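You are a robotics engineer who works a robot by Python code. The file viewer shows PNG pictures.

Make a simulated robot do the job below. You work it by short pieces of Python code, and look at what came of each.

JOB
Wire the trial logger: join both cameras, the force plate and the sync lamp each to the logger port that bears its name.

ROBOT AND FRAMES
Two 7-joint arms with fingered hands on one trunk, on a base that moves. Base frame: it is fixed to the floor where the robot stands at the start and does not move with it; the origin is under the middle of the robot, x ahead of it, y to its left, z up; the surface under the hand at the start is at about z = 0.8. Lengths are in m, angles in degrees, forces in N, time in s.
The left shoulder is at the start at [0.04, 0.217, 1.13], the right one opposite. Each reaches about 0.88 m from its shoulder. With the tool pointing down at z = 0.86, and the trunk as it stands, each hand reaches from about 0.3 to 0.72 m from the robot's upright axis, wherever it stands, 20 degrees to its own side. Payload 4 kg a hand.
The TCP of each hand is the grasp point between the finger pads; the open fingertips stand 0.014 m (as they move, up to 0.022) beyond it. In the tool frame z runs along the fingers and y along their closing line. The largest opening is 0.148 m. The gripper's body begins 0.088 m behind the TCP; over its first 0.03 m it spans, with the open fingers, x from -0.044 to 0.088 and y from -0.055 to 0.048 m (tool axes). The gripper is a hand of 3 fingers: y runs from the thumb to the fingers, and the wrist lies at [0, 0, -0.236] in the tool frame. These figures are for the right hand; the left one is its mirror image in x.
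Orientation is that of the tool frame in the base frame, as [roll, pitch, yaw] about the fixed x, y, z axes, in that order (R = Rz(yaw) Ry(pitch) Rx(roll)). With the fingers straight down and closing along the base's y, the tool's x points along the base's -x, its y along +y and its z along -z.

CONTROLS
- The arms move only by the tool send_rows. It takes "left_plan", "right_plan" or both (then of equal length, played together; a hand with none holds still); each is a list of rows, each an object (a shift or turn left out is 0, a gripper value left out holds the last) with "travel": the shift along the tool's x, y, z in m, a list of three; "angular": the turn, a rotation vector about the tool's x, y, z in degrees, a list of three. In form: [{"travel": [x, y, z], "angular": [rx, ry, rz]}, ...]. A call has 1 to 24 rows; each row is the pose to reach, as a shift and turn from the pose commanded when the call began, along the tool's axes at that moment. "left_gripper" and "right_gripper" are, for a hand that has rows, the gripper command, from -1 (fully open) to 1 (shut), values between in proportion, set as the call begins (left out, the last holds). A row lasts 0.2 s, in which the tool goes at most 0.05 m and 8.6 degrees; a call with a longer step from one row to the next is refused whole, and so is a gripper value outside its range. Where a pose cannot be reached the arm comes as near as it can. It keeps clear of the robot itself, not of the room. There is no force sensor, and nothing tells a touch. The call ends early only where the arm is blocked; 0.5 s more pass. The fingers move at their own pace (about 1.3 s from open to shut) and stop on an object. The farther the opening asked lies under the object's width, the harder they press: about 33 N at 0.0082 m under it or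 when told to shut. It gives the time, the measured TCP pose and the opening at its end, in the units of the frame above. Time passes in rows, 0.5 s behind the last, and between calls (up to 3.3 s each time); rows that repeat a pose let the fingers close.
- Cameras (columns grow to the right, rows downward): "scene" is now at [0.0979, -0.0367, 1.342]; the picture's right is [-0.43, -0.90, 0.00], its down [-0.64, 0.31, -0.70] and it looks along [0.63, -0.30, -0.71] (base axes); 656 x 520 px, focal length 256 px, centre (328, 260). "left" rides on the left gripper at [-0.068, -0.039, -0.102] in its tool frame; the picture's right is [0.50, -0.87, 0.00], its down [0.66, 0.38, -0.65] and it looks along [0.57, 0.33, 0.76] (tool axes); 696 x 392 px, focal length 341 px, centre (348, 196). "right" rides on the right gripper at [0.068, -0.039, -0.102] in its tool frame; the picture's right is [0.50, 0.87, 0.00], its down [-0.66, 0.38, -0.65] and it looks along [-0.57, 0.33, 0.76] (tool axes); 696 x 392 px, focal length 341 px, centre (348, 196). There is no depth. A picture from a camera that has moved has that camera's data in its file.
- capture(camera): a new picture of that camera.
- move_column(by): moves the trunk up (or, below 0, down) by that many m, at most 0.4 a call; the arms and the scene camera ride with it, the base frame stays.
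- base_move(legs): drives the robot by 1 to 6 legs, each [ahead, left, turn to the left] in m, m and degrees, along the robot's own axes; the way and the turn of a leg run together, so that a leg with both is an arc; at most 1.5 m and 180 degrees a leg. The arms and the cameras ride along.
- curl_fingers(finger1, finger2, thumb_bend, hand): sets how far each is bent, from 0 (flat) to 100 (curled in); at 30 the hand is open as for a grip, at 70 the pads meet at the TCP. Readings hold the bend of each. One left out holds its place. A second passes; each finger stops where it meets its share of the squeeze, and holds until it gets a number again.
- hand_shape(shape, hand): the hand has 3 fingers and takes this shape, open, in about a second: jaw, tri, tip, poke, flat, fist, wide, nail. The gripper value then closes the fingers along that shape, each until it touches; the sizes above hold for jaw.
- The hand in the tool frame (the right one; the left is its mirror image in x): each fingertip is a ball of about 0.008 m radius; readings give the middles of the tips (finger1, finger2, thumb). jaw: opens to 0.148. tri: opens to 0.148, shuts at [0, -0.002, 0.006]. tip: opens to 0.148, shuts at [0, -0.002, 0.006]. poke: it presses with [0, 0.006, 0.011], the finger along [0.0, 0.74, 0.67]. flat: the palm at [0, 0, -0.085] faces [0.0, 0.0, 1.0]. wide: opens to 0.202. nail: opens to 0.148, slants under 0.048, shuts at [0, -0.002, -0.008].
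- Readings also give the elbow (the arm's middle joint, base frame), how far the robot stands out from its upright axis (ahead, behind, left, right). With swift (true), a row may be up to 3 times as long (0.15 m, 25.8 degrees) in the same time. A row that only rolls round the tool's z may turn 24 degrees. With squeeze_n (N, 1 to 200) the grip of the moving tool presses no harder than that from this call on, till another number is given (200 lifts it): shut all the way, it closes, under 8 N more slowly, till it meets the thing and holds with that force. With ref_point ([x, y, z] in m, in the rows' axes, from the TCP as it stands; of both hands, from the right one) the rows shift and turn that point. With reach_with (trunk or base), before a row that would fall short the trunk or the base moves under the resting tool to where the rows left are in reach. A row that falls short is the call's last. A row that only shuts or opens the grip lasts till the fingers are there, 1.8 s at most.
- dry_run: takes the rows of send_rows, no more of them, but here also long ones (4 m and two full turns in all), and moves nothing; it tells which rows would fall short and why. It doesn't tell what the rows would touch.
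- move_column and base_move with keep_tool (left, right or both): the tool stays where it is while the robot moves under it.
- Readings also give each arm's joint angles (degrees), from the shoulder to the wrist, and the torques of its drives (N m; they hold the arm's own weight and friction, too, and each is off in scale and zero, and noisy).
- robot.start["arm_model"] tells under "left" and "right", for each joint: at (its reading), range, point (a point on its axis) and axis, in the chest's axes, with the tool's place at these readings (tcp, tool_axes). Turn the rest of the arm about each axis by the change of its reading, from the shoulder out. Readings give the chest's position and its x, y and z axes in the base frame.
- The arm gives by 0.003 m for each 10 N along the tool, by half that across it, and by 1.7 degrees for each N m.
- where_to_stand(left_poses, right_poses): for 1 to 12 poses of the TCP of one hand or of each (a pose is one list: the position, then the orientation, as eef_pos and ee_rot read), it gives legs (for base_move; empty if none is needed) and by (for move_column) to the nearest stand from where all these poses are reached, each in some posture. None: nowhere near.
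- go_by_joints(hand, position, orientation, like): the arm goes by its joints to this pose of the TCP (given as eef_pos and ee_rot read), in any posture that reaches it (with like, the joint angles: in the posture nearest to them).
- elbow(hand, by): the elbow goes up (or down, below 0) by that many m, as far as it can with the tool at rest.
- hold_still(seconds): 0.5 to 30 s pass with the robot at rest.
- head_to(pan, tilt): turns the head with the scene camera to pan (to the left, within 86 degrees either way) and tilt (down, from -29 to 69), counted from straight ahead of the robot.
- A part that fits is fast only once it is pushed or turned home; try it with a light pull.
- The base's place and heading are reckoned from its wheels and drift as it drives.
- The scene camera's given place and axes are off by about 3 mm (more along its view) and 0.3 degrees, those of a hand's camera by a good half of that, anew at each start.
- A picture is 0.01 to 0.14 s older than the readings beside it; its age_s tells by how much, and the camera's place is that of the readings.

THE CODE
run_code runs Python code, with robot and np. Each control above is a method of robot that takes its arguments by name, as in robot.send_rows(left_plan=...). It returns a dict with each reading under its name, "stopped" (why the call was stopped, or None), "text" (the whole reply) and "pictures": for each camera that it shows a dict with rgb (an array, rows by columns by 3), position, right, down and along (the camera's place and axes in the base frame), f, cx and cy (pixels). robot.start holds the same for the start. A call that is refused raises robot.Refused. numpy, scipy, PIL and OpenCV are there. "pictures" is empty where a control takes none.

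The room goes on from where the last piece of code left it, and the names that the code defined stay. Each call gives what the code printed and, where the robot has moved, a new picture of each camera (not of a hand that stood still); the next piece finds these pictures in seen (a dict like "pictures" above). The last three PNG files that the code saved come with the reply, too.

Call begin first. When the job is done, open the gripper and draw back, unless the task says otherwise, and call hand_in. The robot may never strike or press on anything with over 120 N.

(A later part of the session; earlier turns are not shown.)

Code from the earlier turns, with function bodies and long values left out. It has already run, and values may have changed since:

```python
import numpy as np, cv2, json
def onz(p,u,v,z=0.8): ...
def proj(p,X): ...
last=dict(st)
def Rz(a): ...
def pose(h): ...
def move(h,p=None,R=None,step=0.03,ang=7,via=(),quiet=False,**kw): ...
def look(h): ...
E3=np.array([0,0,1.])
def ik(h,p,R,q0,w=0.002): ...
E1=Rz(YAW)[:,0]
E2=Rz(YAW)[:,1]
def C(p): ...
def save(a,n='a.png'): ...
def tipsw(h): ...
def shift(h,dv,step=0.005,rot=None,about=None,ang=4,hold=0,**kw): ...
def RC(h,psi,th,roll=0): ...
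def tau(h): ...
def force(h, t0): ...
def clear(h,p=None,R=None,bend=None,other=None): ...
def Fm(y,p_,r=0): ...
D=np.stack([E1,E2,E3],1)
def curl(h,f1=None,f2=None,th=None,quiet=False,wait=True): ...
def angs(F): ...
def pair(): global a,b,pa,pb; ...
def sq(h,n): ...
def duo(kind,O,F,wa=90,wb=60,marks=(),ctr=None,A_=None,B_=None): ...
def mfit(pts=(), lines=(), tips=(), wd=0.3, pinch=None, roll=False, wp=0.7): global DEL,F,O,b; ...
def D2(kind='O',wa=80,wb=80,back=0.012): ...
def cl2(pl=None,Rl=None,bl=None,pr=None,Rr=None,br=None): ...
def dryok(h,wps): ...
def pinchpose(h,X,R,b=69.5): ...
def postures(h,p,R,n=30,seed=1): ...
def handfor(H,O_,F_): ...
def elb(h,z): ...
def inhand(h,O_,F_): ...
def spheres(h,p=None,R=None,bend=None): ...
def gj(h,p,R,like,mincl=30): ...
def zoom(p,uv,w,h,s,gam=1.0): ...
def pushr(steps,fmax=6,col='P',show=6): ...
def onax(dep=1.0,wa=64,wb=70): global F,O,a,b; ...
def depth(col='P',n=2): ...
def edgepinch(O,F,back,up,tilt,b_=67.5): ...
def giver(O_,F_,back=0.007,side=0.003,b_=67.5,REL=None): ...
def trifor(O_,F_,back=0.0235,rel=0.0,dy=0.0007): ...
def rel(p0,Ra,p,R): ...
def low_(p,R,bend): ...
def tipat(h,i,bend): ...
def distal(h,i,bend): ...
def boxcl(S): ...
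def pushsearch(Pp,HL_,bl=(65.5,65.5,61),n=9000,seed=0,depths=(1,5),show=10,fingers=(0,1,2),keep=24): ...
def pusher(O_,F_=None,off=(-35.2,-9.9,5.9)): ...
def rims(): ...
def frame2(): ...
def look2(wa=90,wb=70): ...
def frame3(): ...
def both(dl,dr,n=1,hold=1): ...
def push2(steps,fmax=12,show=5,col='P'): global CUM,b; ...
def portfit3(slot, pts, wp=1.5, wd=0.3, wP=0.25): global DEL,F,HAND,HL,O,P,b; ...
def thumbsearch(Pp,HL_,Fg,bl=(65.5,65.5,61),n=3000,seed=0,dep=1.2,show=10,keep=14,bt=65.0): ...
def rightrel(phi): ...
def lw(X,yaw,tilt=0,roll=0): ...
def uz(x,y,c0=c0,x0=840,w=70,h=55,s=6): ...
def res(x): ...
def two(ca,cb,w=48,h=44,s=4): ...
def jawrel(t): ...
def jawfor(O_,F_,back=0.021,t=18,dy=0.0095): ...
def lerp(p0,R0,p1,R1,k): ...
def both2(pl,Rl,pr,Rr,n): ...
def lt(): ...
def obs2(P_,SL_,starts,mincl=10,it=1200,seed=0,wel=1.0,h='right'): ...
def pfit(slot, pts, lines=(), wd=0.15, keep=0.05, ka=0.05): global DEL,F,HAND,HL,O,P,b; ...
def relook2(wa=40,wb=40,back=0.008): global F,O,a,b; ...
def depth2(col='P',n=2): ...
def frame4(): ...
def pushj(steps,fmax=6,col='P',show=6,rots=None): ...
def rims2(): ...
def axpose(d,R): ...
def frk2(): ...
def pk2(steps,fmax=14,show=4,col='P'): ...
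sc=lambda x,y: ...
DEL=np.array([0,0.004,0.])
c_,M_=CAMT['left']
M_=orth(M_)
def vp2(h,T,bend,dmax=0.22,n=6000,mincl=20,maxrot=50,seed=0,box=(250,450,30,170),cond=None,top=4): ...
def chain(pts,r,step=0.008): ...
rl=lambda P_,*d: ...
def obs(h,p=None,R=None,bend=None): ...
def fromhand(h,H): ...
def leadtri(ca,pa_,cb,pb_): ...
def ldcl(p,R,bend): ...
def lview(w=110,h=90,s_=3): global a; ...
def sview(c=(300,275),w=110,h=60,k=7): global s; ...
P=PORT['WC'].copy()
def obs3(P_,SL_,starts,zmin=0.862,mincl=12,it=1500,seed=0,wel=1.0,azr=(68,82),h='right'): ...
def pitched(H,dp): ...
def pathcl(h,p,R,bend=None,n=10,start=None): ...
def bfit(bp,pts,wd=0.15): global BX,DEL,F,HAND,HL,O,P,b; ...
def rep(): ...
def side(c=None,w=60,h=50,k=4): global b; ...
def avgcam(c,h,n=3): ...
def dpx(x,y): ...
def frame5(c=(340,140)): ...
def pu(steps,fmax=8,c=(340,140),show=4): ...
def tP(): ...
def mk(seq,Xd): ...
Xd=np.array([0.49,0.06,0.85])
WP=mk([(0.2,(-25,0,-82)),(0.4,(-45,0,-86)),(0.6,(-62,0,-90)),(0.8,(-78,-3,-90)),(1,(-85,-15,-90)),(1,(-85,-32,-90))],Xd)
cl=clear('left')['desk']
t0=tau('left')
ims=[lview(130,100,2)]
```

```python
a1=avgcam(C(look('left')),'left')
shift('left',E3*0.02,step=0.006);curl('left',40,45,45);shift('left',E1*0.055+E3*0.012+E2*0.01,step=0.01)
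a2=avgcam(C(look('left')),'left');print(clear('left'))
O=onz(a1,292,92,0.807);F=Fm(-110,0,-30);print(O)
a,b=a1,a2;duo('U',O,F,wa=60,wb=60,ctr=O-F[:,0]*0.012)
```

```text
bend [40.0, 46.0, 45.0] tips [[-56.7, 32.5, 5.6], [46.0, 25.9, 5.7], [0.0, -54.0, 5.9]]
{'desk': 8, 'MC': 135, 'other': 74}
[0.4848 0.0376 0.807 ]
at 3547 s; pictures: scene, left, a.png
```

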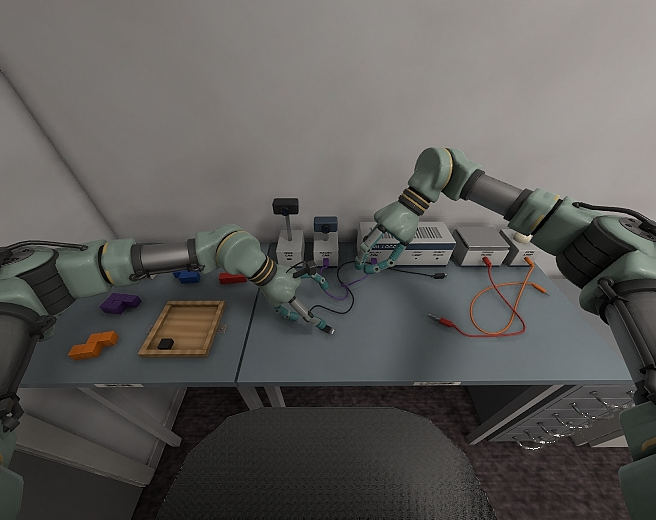

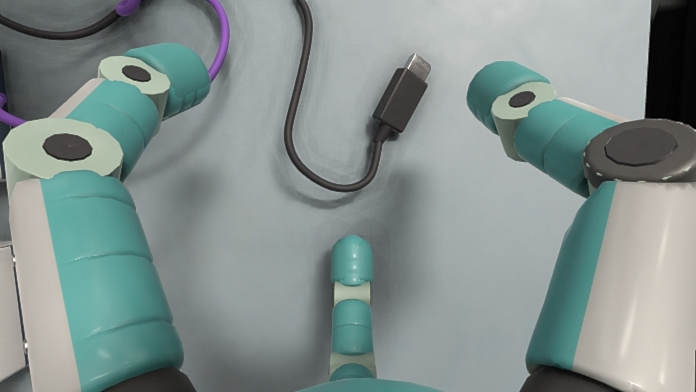

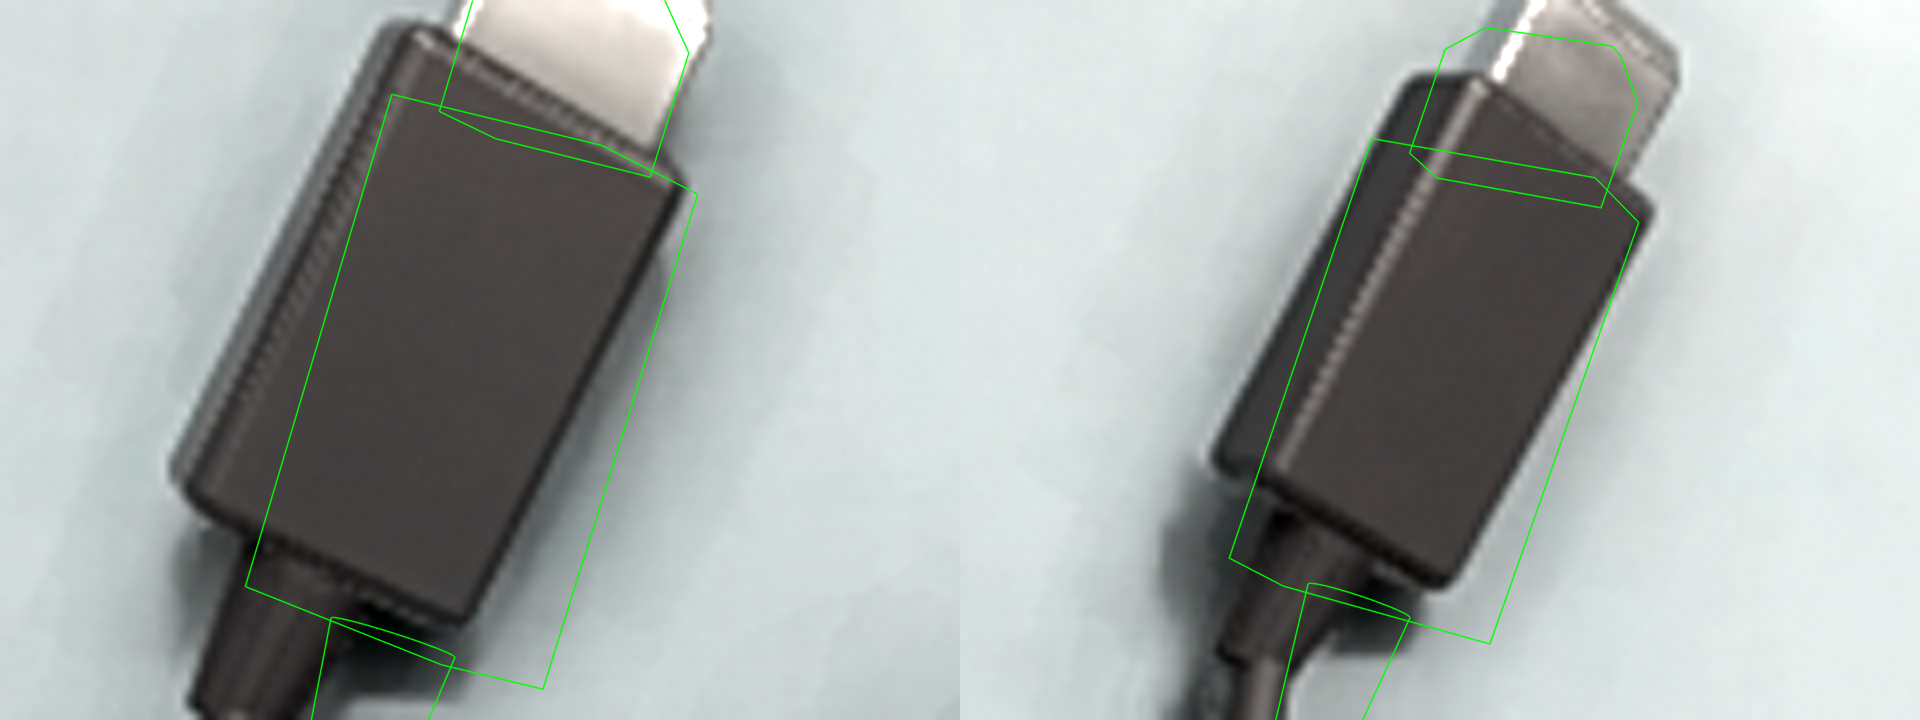

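```python
Dsave=DEL.copy();F=Fm(-118,15,30)
mfit([(420,25,(0,7.7,3.7)),(690,185,(0,-7.7,3.7)),(190,497,(-28,7.7,3.7)),(465,632,(-28,-7.7,3.7)),(380,20,(0,7.7,-3.7)),(166,465,(-28,7.7,-3.7)),
      (1482,72,(0,7.7,3.7)),(1660,205,(0,-7.7,3.7)),(1265,482,(-28,7.7,3.7)),(1448,597,(-28,-7.7,3.7)),(1410,76,(0,7.7,-3.7)),(1207,460,(-28,7.7,-3.7))],roll=True,wd=1)
DEL=Dsave;print(O,[np.round((O+F@np.array(c)*1e-3)[2],4) for c in((-28,-7.7,-3.7),(0,-7.7,-3.7),(-28,7.7,-3.7))])
duo('U',O,F,wa=80,wb=80,ctr=O-F[:,0]*0.012)
```

```text
d [ 1.8 -0.3 -0.2] dO [-0.2 -2.5  0.3] ypr [-119.2   -1.9   30.6] res [ 1.2 -1.  -1.1 -1.8 -0.   1.  -1.9 -0.1  2.2 -0.4  0.3  2.4  0.  -0.3 -1.2 -0.2 -0.  -0.  -1.  -0.2  0.9 -0.5  0.2  1.2]
right tips [[27.9, 157.0, 80.0], [13.3, 153.3, 95.1], [10.0, 164.8, 77.7]] 
left tips [[-56.0, 91.0, 23.4], [-91.9, -4.8, 16.0], [-11.8, 6.5, 63.4]]
[0.4846 0.0351 0.8073] [np.float64(0.8012), np.float64(0.8002), np.float64(0.809)]
at 3547 s; pictures: a.png
```

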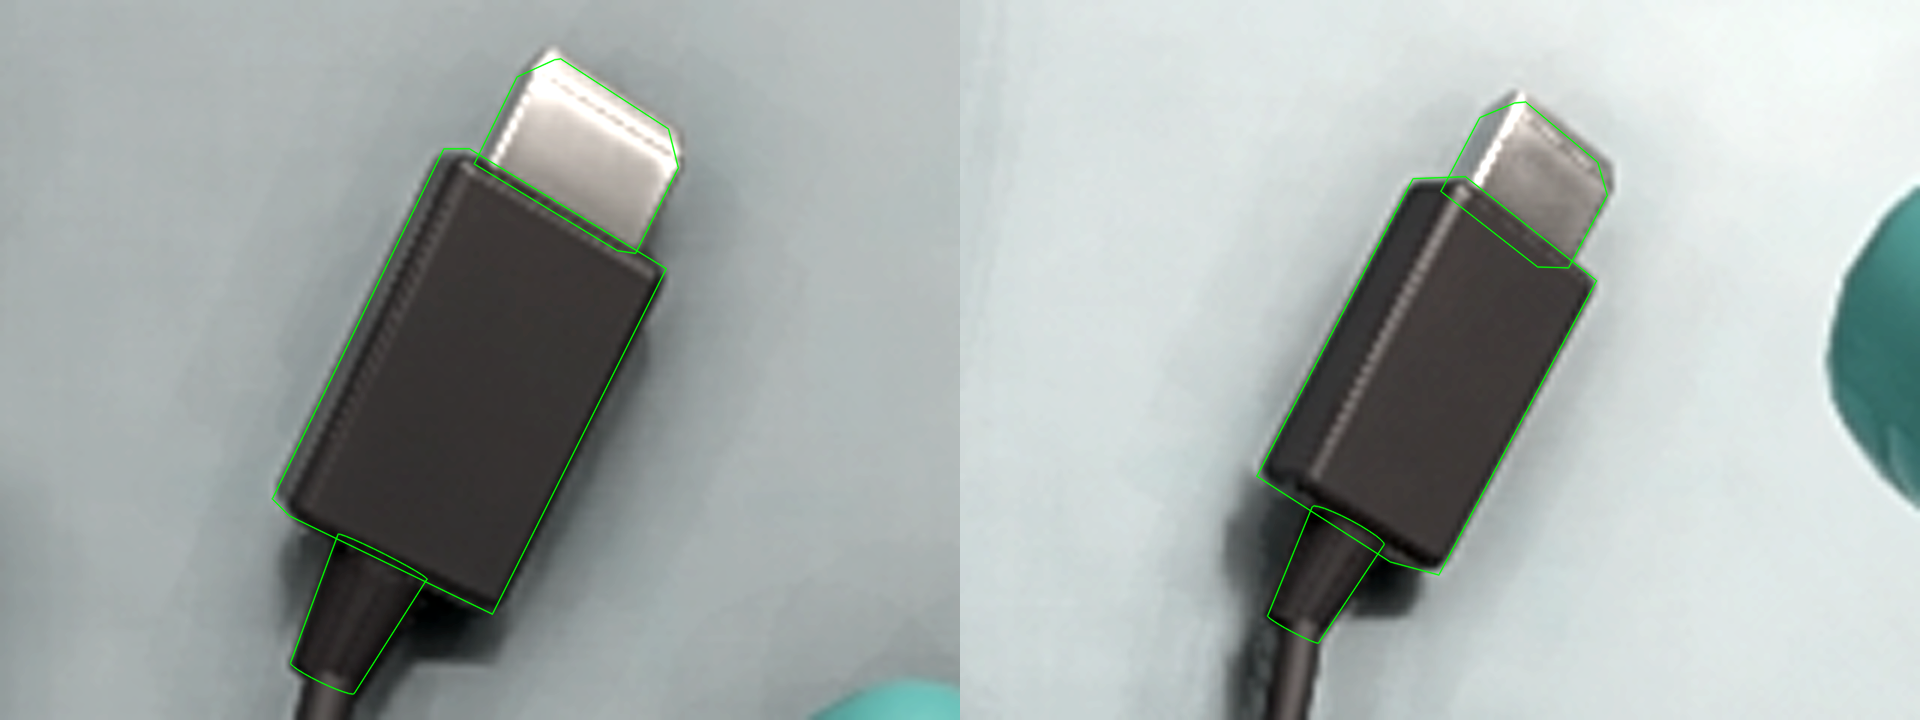

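```python
yw=angs(F)[0];Rp=RC('right',yw+180,48,14)
Xp=O-F[:,0]*0.008;Xp[2]=0.8125
pp0=pinchpose('right',Xp,Rp,67.5)
print(clear('right',pp0,Rp,(63,63,20)),clear('right',pp0,Rp,(67.5,67.5,20)))
for q_,m_,e_ in postures('right',pp0+E3*0.07,Rp): print(np.round(q_),round(m_),np.round(e_,2))
pl,Rl=pose('left');pl2=pl+E2*0.065+E3*0.03
print(cl2(pl2,Rl,(45,45,45),pp0,Rp,(63,63,20)),cl2(pl2,Rl,(45,45,45),pp0+E3*0.07,Rp,(63,63,20)),clear('left',pl2,Rl,(45,45,45)))
x_=(Rl@M_).T@(O-pl2-Rl@c_);print(np.array([348,196])+341*x_[:2]/x_[2],last['right_joint angles'])
```

```text
{'desk': -8, 'L1': 138, 'other': 20} {'desk': -3, 'L1': 138, 'other': 20}
[  69.   41.  -81.  119. -122.   50.    9.] 25 [ 0.3  -0.38  1.04]
[ 112.   27. -142.  119.  146.   10.  143.] 5 [ 0.35 -0.31  1.24]
[  46.   33.  -49.  119.   91.  -80. -146.] 25 [ 0.27 -0.33  0.93]
[  68.   41.  -80.  119.   84.  -52. -145.] 25 [ 0.3  -0.38  1.03]
(np.float64(19.4), 11, 35) (np.float64(36.3), 6, 35) {'desk': 38, 'WC': 144, 'other': 140}
[403.6721 -23.0319] [87.3, 32.0, -81.7, 77.1, -89.3, 99.7, 3.8]
at 3547 s; pictures: none, as the robot has not moved
```

```python
Rp=RC('right',yw+180,48,11);Xp[2]=0.812;pp0=pinchpose('right',Xp,Rp,67.5)
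SRp=np.vstack([spheres('right',pp0+E3*k,Rp,(62,62,20)) for k in (0,0.03,0.06)])
def farfrom(p,R):
    S=spheres('left',p,R,(45,45,45));return (np.linalg.norm(S[:,None,:3]-SRp[None,:,:3],axis=2)-S[:,None,3]-SRp[None,:,3]).min()
VP=vp2('left',O,(45,45,45),dmax=0.25,mincl=25,box=(260,450,50,170),maxrot=45,cond=lambda v,p,R:farfrom(p,R)>0.018 and v[2]<0.8)
pv,Rv=VP[0][1:3]
if dryok('left',[(pose('left')[0]+E3*0.02,pose('left')[1]),(pv,Rv)]): move('left',pv,Rv,step=0.012,via=[(pose('left')[0]+E3*0.02,pose('left')[1])])
print(clear('left'),last['left_elbow'])
if gj('right',pp0+E3*0.06,Rp,[69,41,-81,119,-122,50,9],mincl=15):
    sq('right',12);curl('right',62,62,20)
print(clear('right'))
```

```text
25 d 0.236 [0.429 0.127 0.874] [268.  62.] {'desk': 29, 'MC': 254, 'other': 141} [-0.49  0.39  0.78]
25 d 0.247 [0.421 0.117 0.884] [304.  89.] {'desk': 32, 'MC': 259, 'other': 141} [-0.51  0.38  0.77]
38 d 0.228 [0.451 0.108 0.883] [379.  82.] {'desk': 39, 'WC': 231, 'other': 122} [-0.54  0.36  0.76]
38 d 0.229 [0.45  0.11  0.881] [392.  90.] {'desk': 28, 'WC': 233, 'other': 132} [-0.52  0.38  0.77]
left at [0.43   0.1275 0.8755] err mm [1.  0.8 1.1] deg [ 0.1 -0.4  0.4] q [81.0, 53.7, -97.7, 133.7, -125.4, 50.6, -100.8]
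{'desk': 31, 'MC': 249, 'other': 134} [0.3496, 0.5494, 1.1017]
target q [  66.   41.  -80.  120. -128.   52.    9.] 0.0 min clear {'desk': 47, 'L1': 87, 'other': 29} elbow z 1.028
right [0.4906 0.0405 0.8808] [65.0, 40.8, -78.7, 120.5, -129.9, 53.5, 9.2] [0.2985, -0.375, 1.0222] None
bend [62.0, 62.0, 33.0] tips [[20.0, 10.2, 5.9], [-19.9, 13.0, 5.5], [0.2, -89.1, 3.3]]
{'desk': 52, 'L1': 157, 'other': 28}
at 3555 s; pictures: scene, right, left
```

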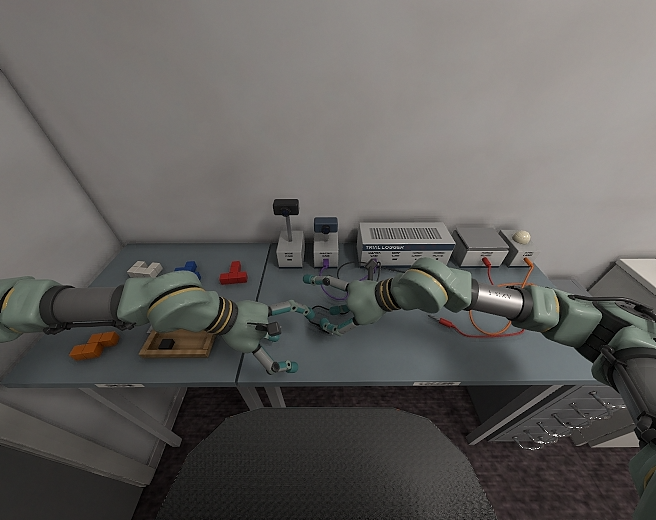

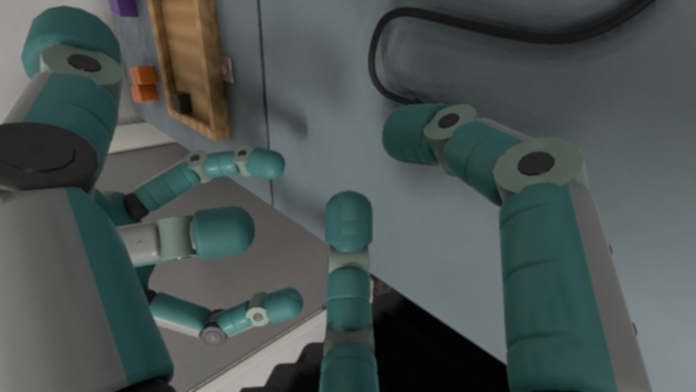

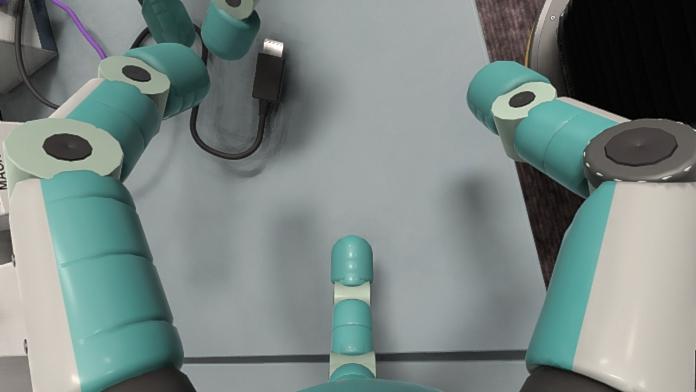

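```python
DEL=np.zeros(3)
move('right',pp0-Rp[:,2]*0.022+E3*0.006,Rp,step=0.01);print(clear('right'))
pair();D2('U',80,96)
```

```text
right at [0.4821 0.0261 0.8417] err mm [-1.3  0.7  0.7] deg [-0.4  0.1  0. ] q [61.7, 43.1, -81.3, 119.6, -130.7, 48.8, 7.8]
{'desk': 13, 'L1': 152, 'other': 45}
at 3557 s; pictures: scene, right, a.png
```

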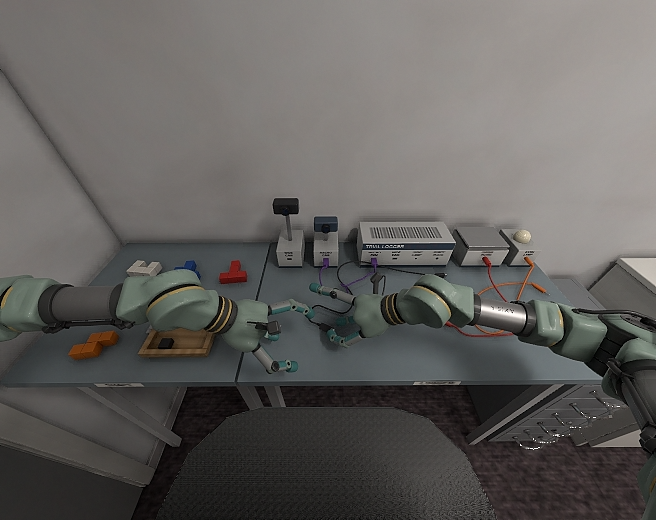

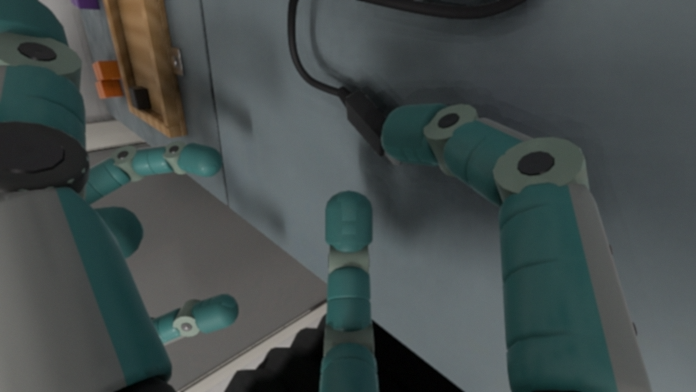

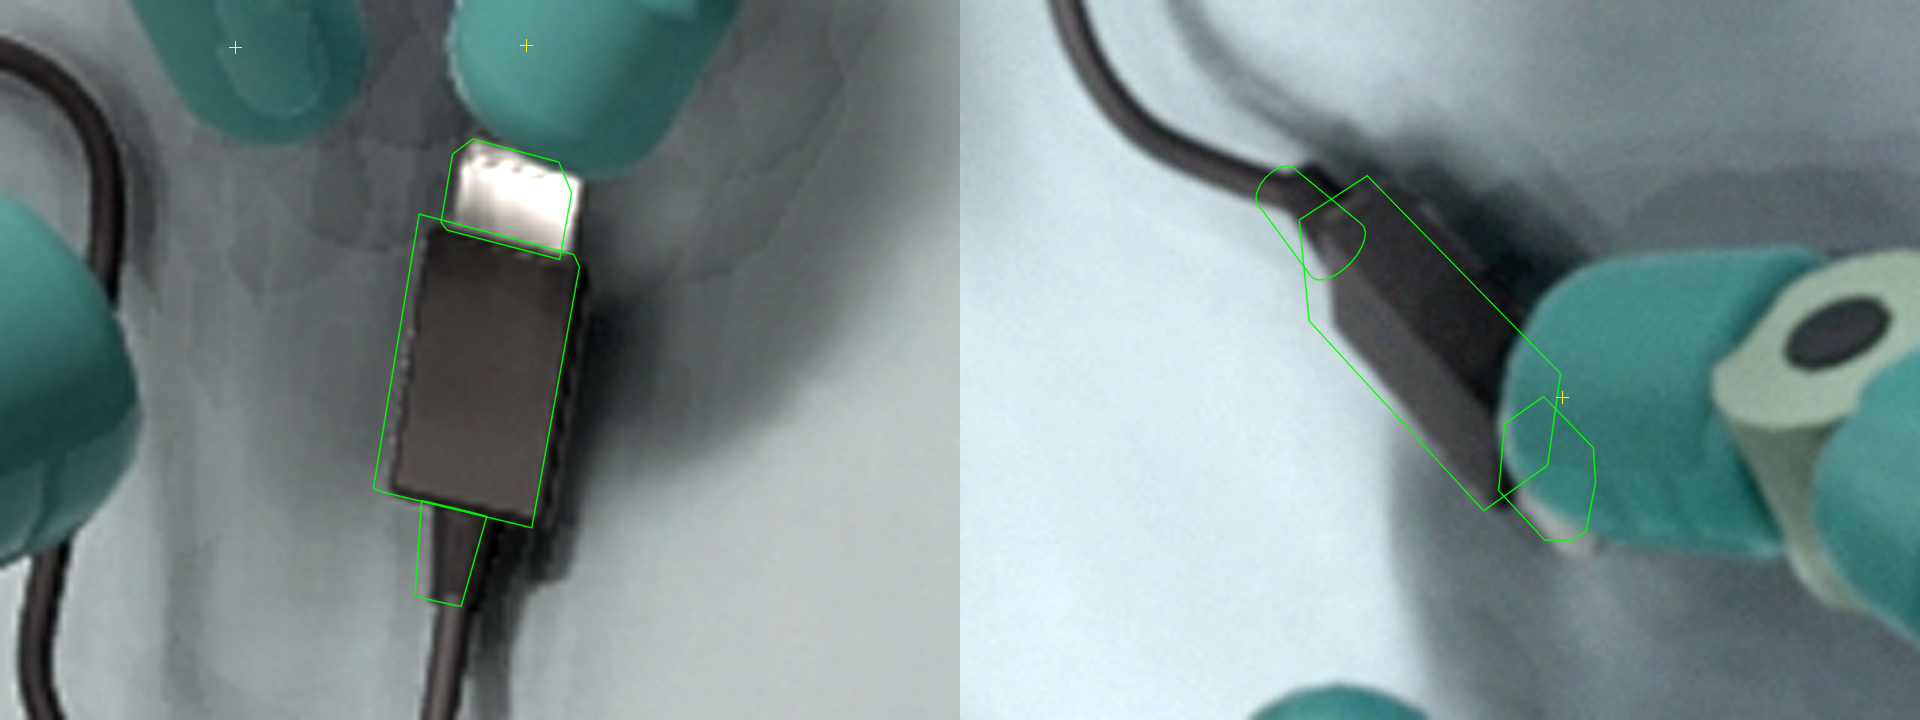

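```python
mfit([(430,228,(0,7.7,3.7)),(585,270,(0,-7.7,3.7)),(389,488,(-28,7.7,3.7)),(545,530,(-28,-7.7,3.7)),(455,600,(-38,0,0),0.4),
      (1335,328,(-28,-7.7,3.7)),(1328,235,(-28,7.7,3.7)),(1388,185,(-28,7.7,-3.7)),(1503,515,(0,-7.7,3.7)),(1305,180,(-38,0,0),0.5)],roll=True)
print(O,DEL)
Xp=O-DEL-F[:,0]*0.007;zb=(O-DEL)[2]-0.0071;print('desk in right frame',zb)
def tipz(p,R,bd):
    r_=np.interp(bd,[60,63,65,66,67,68,69,70],[26.5,21,17.3,15.3,13.4,11.6,10,8])*1e-3
    return p+np.array([[r_*0.866,r_*0.5,0.006],[-r_*0.866,r_*0.5,0.006]])@R.T
pp=pinchpose('right',Xp,Rp,65);pp[2]+=zb+0.0105-tipz(pp,Rp,62)[:,2].min()
print(np.round((tipz(pp,Rp,62)+DEL-O)@Fm(yw,0,0)*1e3,1))
t0r=tau('right')
for k in (0.012,0.005,0.0):
    move('right',pp-Rp[:,2]*k+E3*k*0.15,Rp,step=0.003,quiet=True);print(np.round(force('right',t0r),1))
pair();print(np.round((tipsw('right')+DEL-O)@Fm(yw,0,0)*1e3,1));D2('U',80,96,back=0.008)
```

```text
d [ 1.9  0.4 -0.8] dO [ 0.5 -0.  -2.9] ypr [-119.9   -0.4   32.2] res [ 1.1 -0.5 -0.2 -1.1  0.6  1.4 -1.5  0.  -0.1  0.3  0.3 -0.9 -0.5 -1.   0.1  0.9  0.3  0.1 -0.2  1.4]
right tips [[9.7, 29.5, 6.8], [12.3, -0.8, 32.8], [-59.2, 74.7, 84.4]] 
left tips [[-26.9, 17.6, 113.8], [-88.1, -58.4, 82.5], [-8.1, -83.5, 124.2]]
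[0.4851 0.035  0.8045] [ 0.0019  0.0004 -0.0008]
desk in right frame 0.798165239775396
[[ -5.1  19.1   3.4]
 [ -5.1 -19.7  10.9]]
[ 0.4 -0.9 -0.1]
[-0.1 -0.   0.2]
[-0.2 -1.   0.8]
[[ -6.   20.1   4.9]
 [ -3.8 -19.4  10.3]
 [-73.7  17.2  95.5]]
at 3561 s; pictures: scene, right, a.png
```

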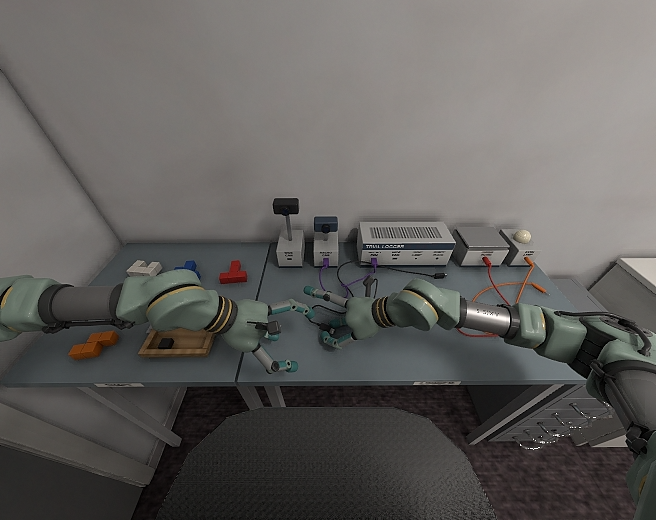

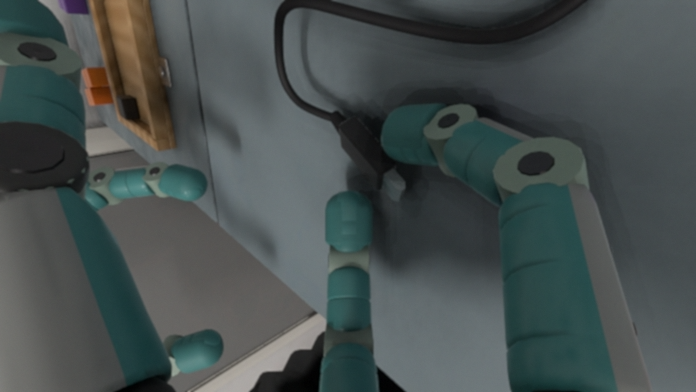

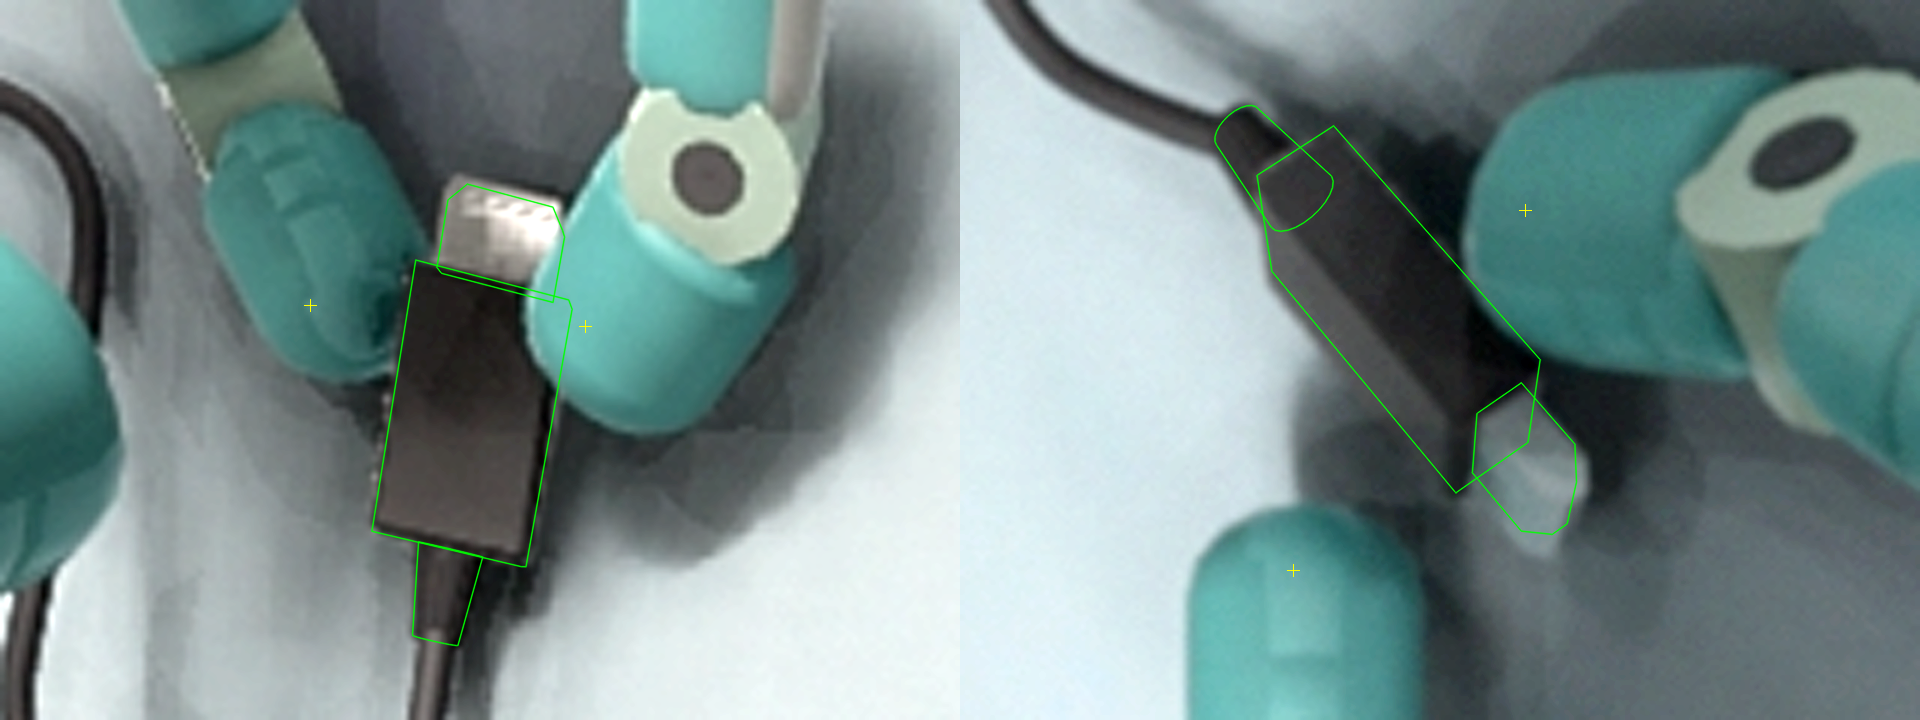

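```python
def rt(): print('   R',last['right_bend'],np.round((tipsw('right')[:2]+DEL-O)@Fm(yw,0,0)*1e3,1).tolist(),np.round(force('right',t0r),1))
def two2(): 
    l_=C(look('left'));r_=C(look('right'));return np.vstack([zoom(l_,proj(l_,O-F[:,0]*0.01),45,45,4,gam=0.6),zoom(r_,(368,150),60,55,3,gam=0.55)])
ims=[]
shift('right',-E3*0.002,step=0.002);rt()
curl('right',64,64,None,quiet=True);shift('right',-E3*0.0015,step=0.002);rt();ims.append(two2())
curl('right',65.3,65.3,None,quiet=True);shift('right',-E3*0.001,step=0.002);rt();ims.append(two2())
curl('right',66.5,66.5,None,quiet=True);rt();ims.append(two2())
save(np.hstack(ims),'a.png')
```

```text
R [63.0, 62.0, 30.0] [[-3.5, 20.4, 3.3], [-1.5, -18.5, 8.8]] [0.9 0.8 1.5]
   R [64.0, 64.0, 30.0] [[-6.0, 17.0, 4.4], [-6.6, -16.1, 9.1]] [ 0.1 -0.2  1.2]
   R [65.0, 65.0, 30.0] [[-6.5, 14.9, 4.0], [-7.4, -14.4, 9.7]] [1.3 1.9 1. ]
   R [66.0, 66.0, 30.0] [[-8.0, 14.7, 3.6], [-7.6, -11.9, 8.3]] [ 0.5 -0.   2.4]
at 3574 s; pictures: scene, right, a.png
```

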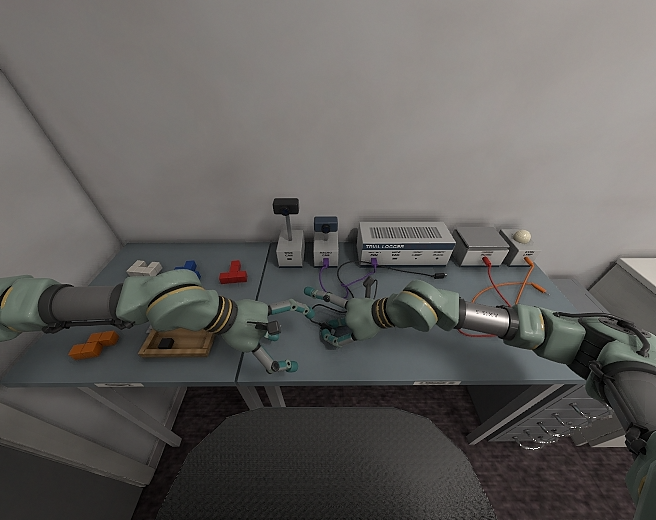

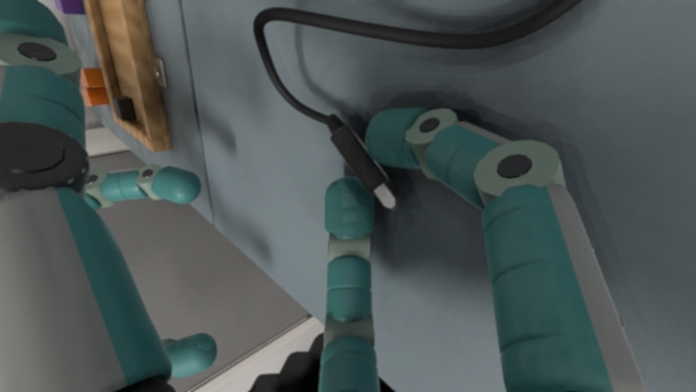

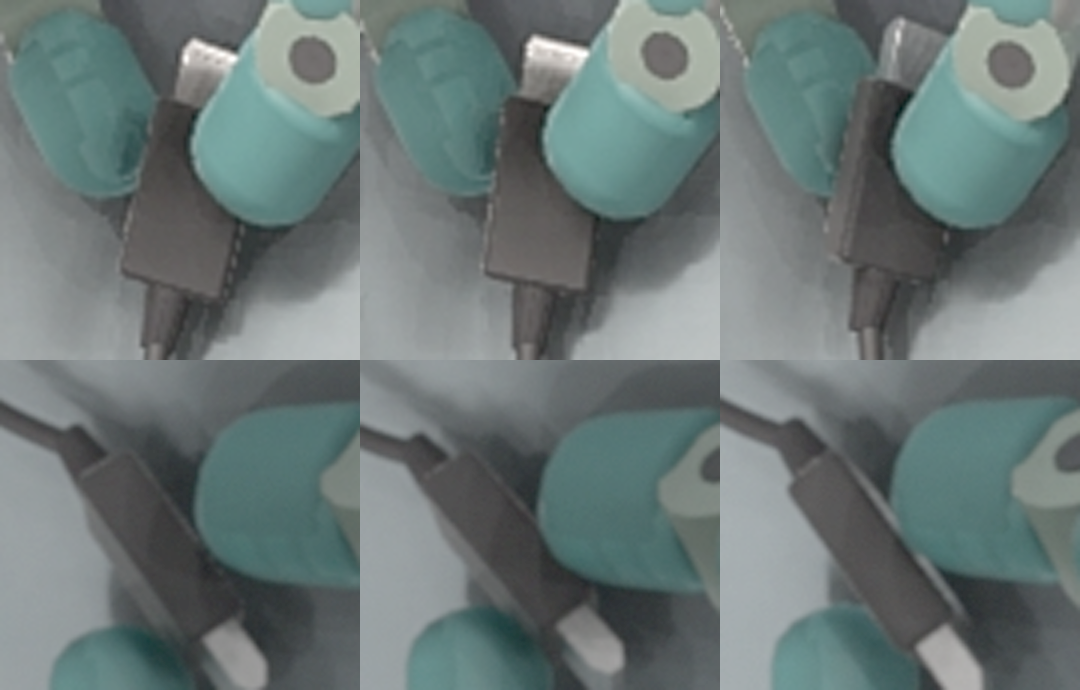

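```python
ims=[]
curl('right',67.6,67.6,None);rt();ims.append(two2())
curl('right',69.1,69.1,None);rt();ims.append(two2())
save(np.hstack(ims),'z.png')
F=Fm(yw-3,0,76);O=O+E3*0.003;HR=inhand('right',O,F)
shift('right',E3*0.02,step=0.004);rt()
pair();O,F=fromhand('right',HR);D2('U',80,96,back=0.012)
```

```text
bend [66.0, 68.0, 30.0] tips [[11.8, 5.0, 6.0], [-11.3, 6.0, 5.4], [0.7, -100.9, -3.2]]
   R [66.0, 68.0, 30.0] [[-9.5, 13.7, 4.8], [-8.4, -9.0, 8.7]] [ 0.   0.1 -0.2]
bend [68.0, 66.0, 30.0] tips [[9.2, 4.2, 6.8], [-11.9, 5.6, 8.1], [0.7, -100.9, -3.2]]
   R [68.0, 66.0, 30.0] [[-10.6, 11.1, 5.3], [-10.6, -10.0, 7.3]] [ 0.5  0.8 -0.7]
   R [68.0, 66.0, 30.0] [[-11.0, 11.9, 21.4], [-11.9, -8.7, 24.6]] [ 1.1  1.8 -1.7]
at 3582 s; pictures: scene, right, z.png, a.png
```

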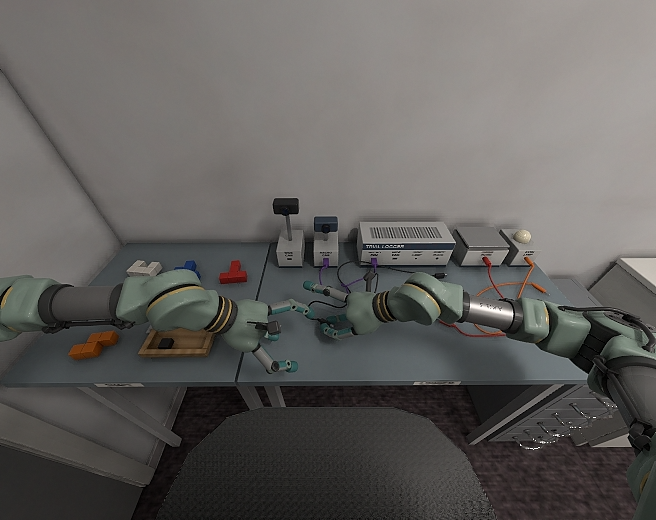

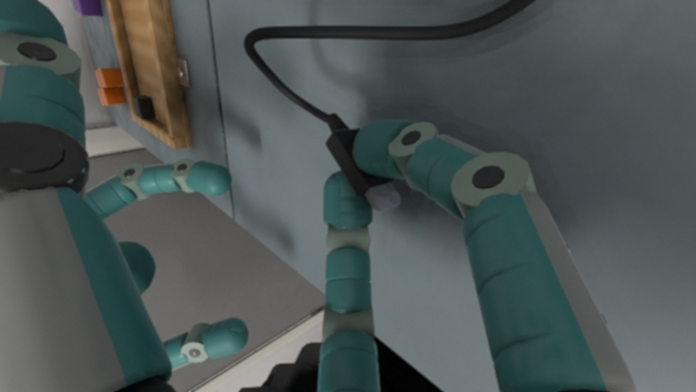

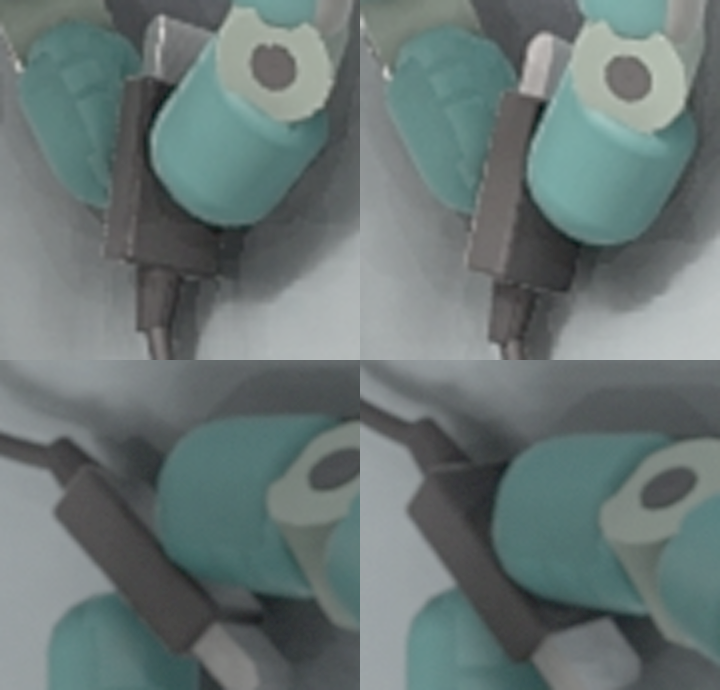

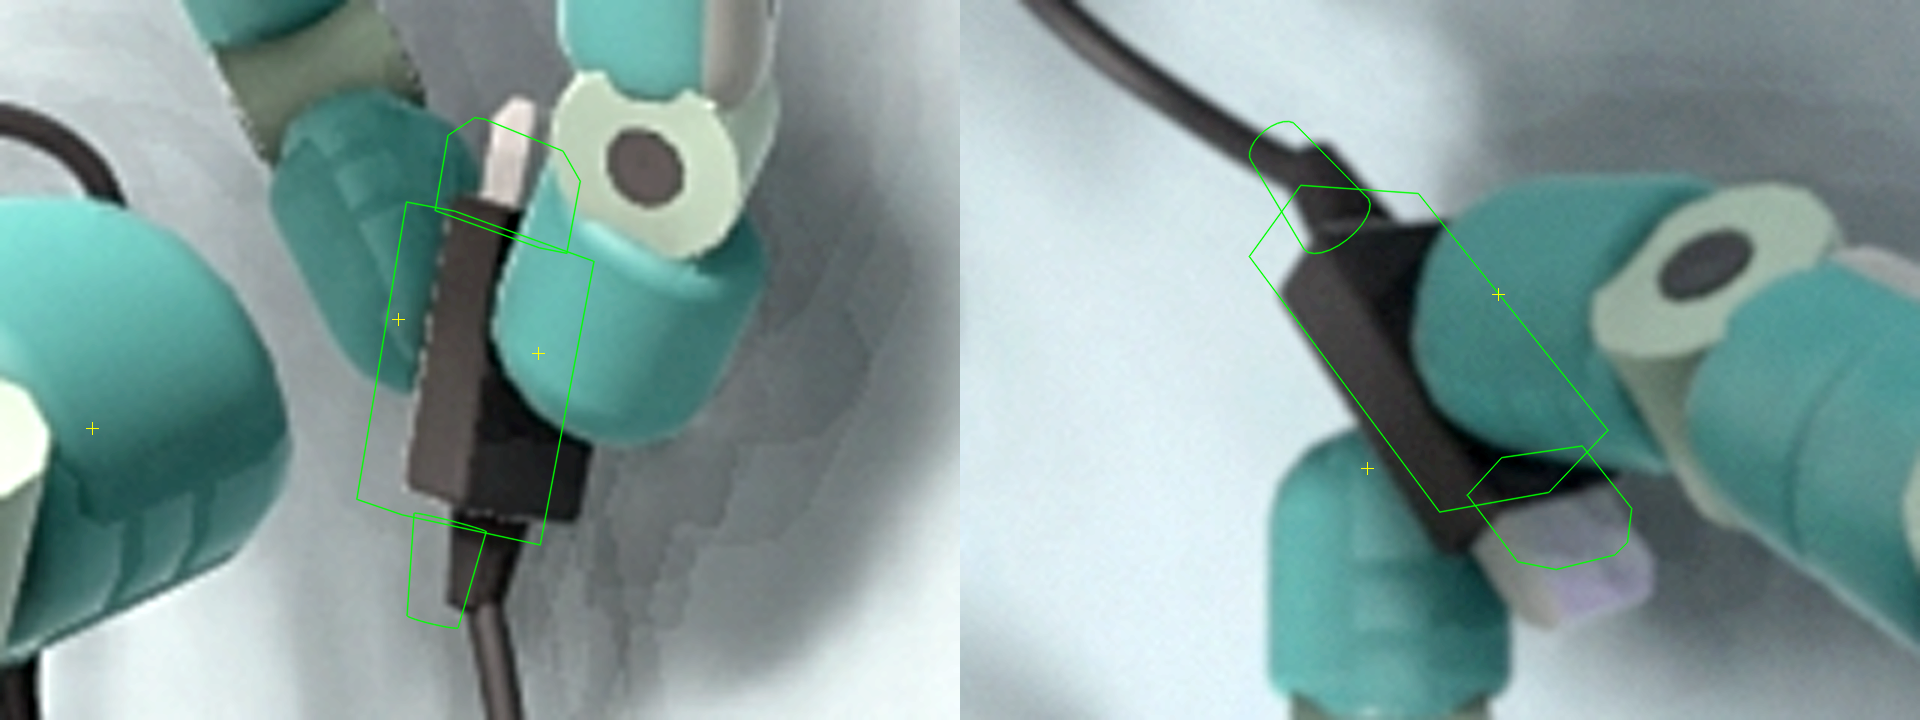

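```python
mfit([(450,198,(0,7.7,-3.7)),(507,212,(0,7.7,3.7),0.6),(406,486,(-28,7.7,-3.7)),(468,502,(-28,7.7,3.7)),(576,523,(-28,-7.7,3.7)),(478,605,(-38,0,0),0.5),(515,100,(9.5,5,0),0.6),
      (1450,555,(0,7.7,3.7)),(1485,490,(0,7.7,-3.7)),(1279,292,(-28,7.7,3.7)),(1320,230,(-28,7.7,-3.7)),(1620,468,(0,-7.7,-3.7)),(1308,160,(-38,0,0),0.5),(1550,628,(9.5,5,0),0.6)],roll=True,pinch='right')
D2('U',80,96,back=0.012)
y_,p_,r_=angs(F);F=Fm(y_,p_,r_-180);HR=inhand('right',O,F);print(angs(F),DEL)
def dpinch(O_,F_,back=0.021,t=16,rho=22.5):
    # left hand: thumb and finger 2 on the narrow faces
    R_=F_@jawrel(t)@Rz(rho);return O_-F_[:,0]*back-R_@np.array([0.0053,-0.0052,0.007]),R_
pl,Rl=dpinch(np.zeros(3),np.eye(3))
print(np.round((np.array([[10.6,7.7,8],[0,-18,6.4],[-7,4,6]])*1e-3@Rl.T+pl)*1e3,1))
pl,Rl=dpinch(P-E1*0.0055,D);print(clear('left',pl,Rl,(70,67,65)))
```

```text
d [ 0.3  0.8 -3.9] dO [-2.5 -1.2 -2.9] ypr [-123.3    4.6   86.9] res [-0.  -0.9 -0.  -0.5  0.8  0.7 -0.6  1.1 -0.3 -0.5  0.2 -0.2 -0.1 -0.1 -1.3 -0.2  1.   1.6 -0.3 -0.7 -1.  -0.6  0.6  0.1  0.3  0.8  0.6 -1.   1.9]
right tips [[-13.8, 1.7, -10.6], [-12.9, 3.7, 10.1], [-70.9, 92.6, -8.8]] 
left tips [[-17.5, 84.0, 51.9], [-81.3, 19.7, 99.8], [2.8, 32.3, 139.2]]
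[-123.327     4.5789  -93.1131] [ 0.0021  0.0012 -0.0047]
[[-20.   13.9  -0.2]
 [-21.6 -13.9   0.2]
 [-17.9   3.8  14.6]]
{'desk': 19, 'WC': 19, 'other': 12}
at 3582 s; pictures: a.png
```

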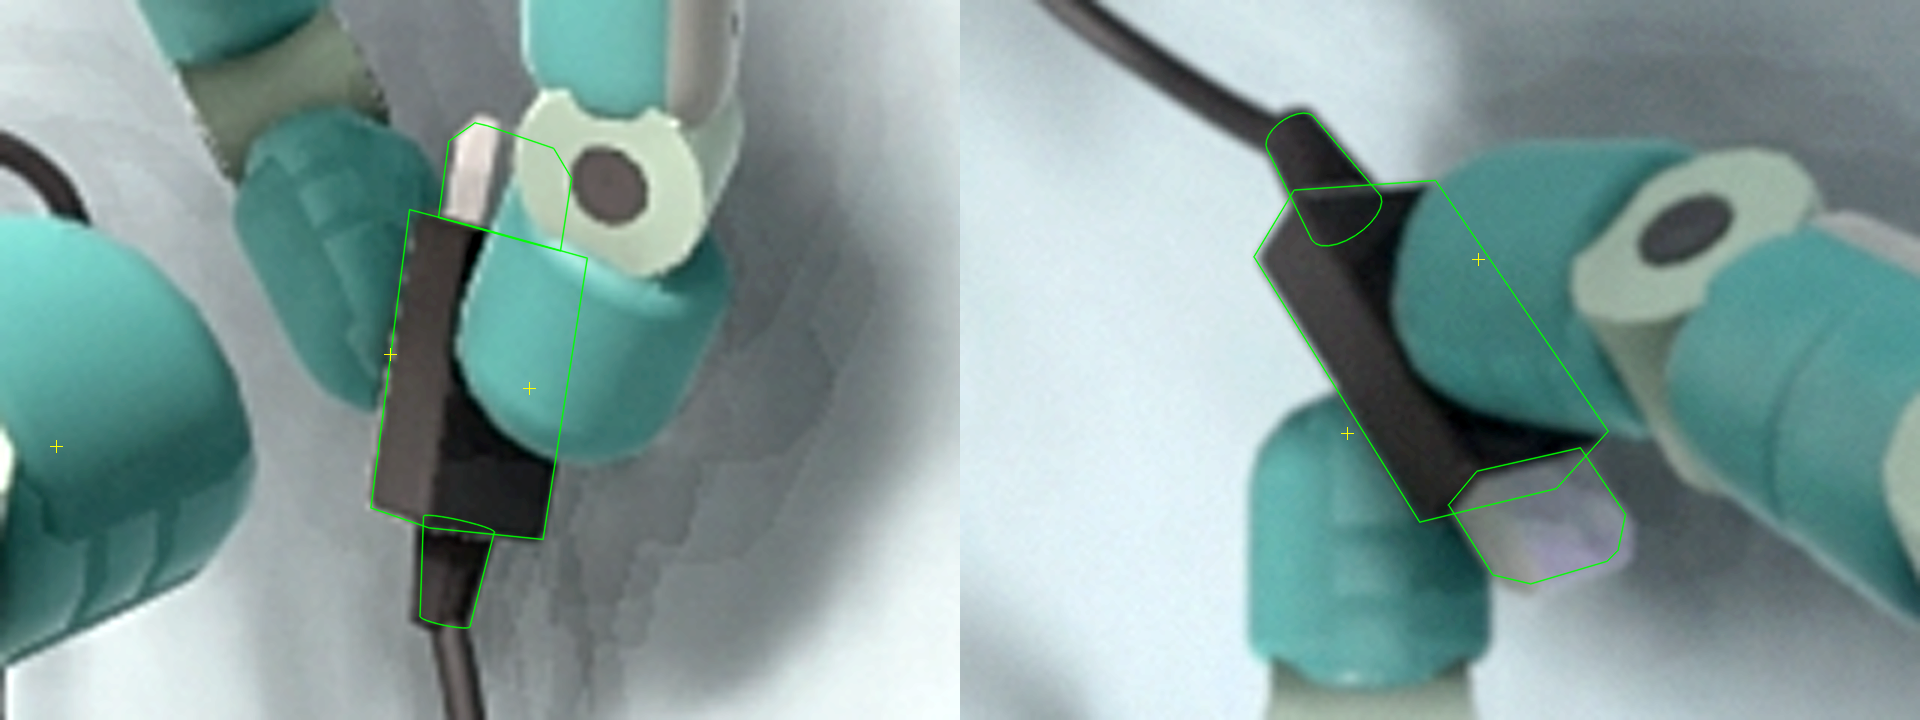

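```python
def dpinch(O_,F_,back=0.023,t=16,rho=22.5,m=(0.0057,-0.006,0.007)):
    R_=F_@jawrel(t)@Rz(rho);return O_-F_[:,0]*back-R_@np.array(m),R_
Oh2=np.array([0.535,0.055,0.888]);Fq=Fm(-78,-3,-90)
pr,Rr=handfor(HR,Oh2,Fq);pr=pr-DEL
pl,Rl=dpinch(Oh2,Fq)
pl2=pl-Rl[:,2]*0.06+E3*0.015
print(clear('right',pr,Rr,(68,68,20)),np.round(ik('right',pr,Rr,np.array(last['right_joint angles']))[0]))
print(clear('left',pl2,Rl,(50,50,55)),np.round(ik('left',pl2,Rl,np.array(last['left_joint angles']))[0]),cl2(pl2,Rl,(50,50,55),pr,Rr,(68,68,20)),cl2(pl,Rl,(58,66,63),pr,Rr,(68,68,20)))
print(pathcl('left',pl2,Rl,(50,50,55)),dryok('left',[(pl2,Rl)]),dryok('right',[(pr,Rr)]),np.round(Rl.T@D,2))
```

```text
{'desk': 83, 'MChead': 74, 'other': 43} [ 72.  24. -77.  74. -78.  82. -89.]
{'desk': 46, 'WC': 103, 'other': 36} [  39.   34.  -36.   74.  -74.   90. -133.] (np.float64(21.0), 33, 35) (np.float64(-1.5), 35, 23)
{'desk': 32, 'WC': 103, 'other': 15} True True [[-0.93  0.08 -0.37]
 [ 0.37  0.02 -0.93]
 [-0.07 -1.   -0.05]]
at 3582 s; pictures: scene
```

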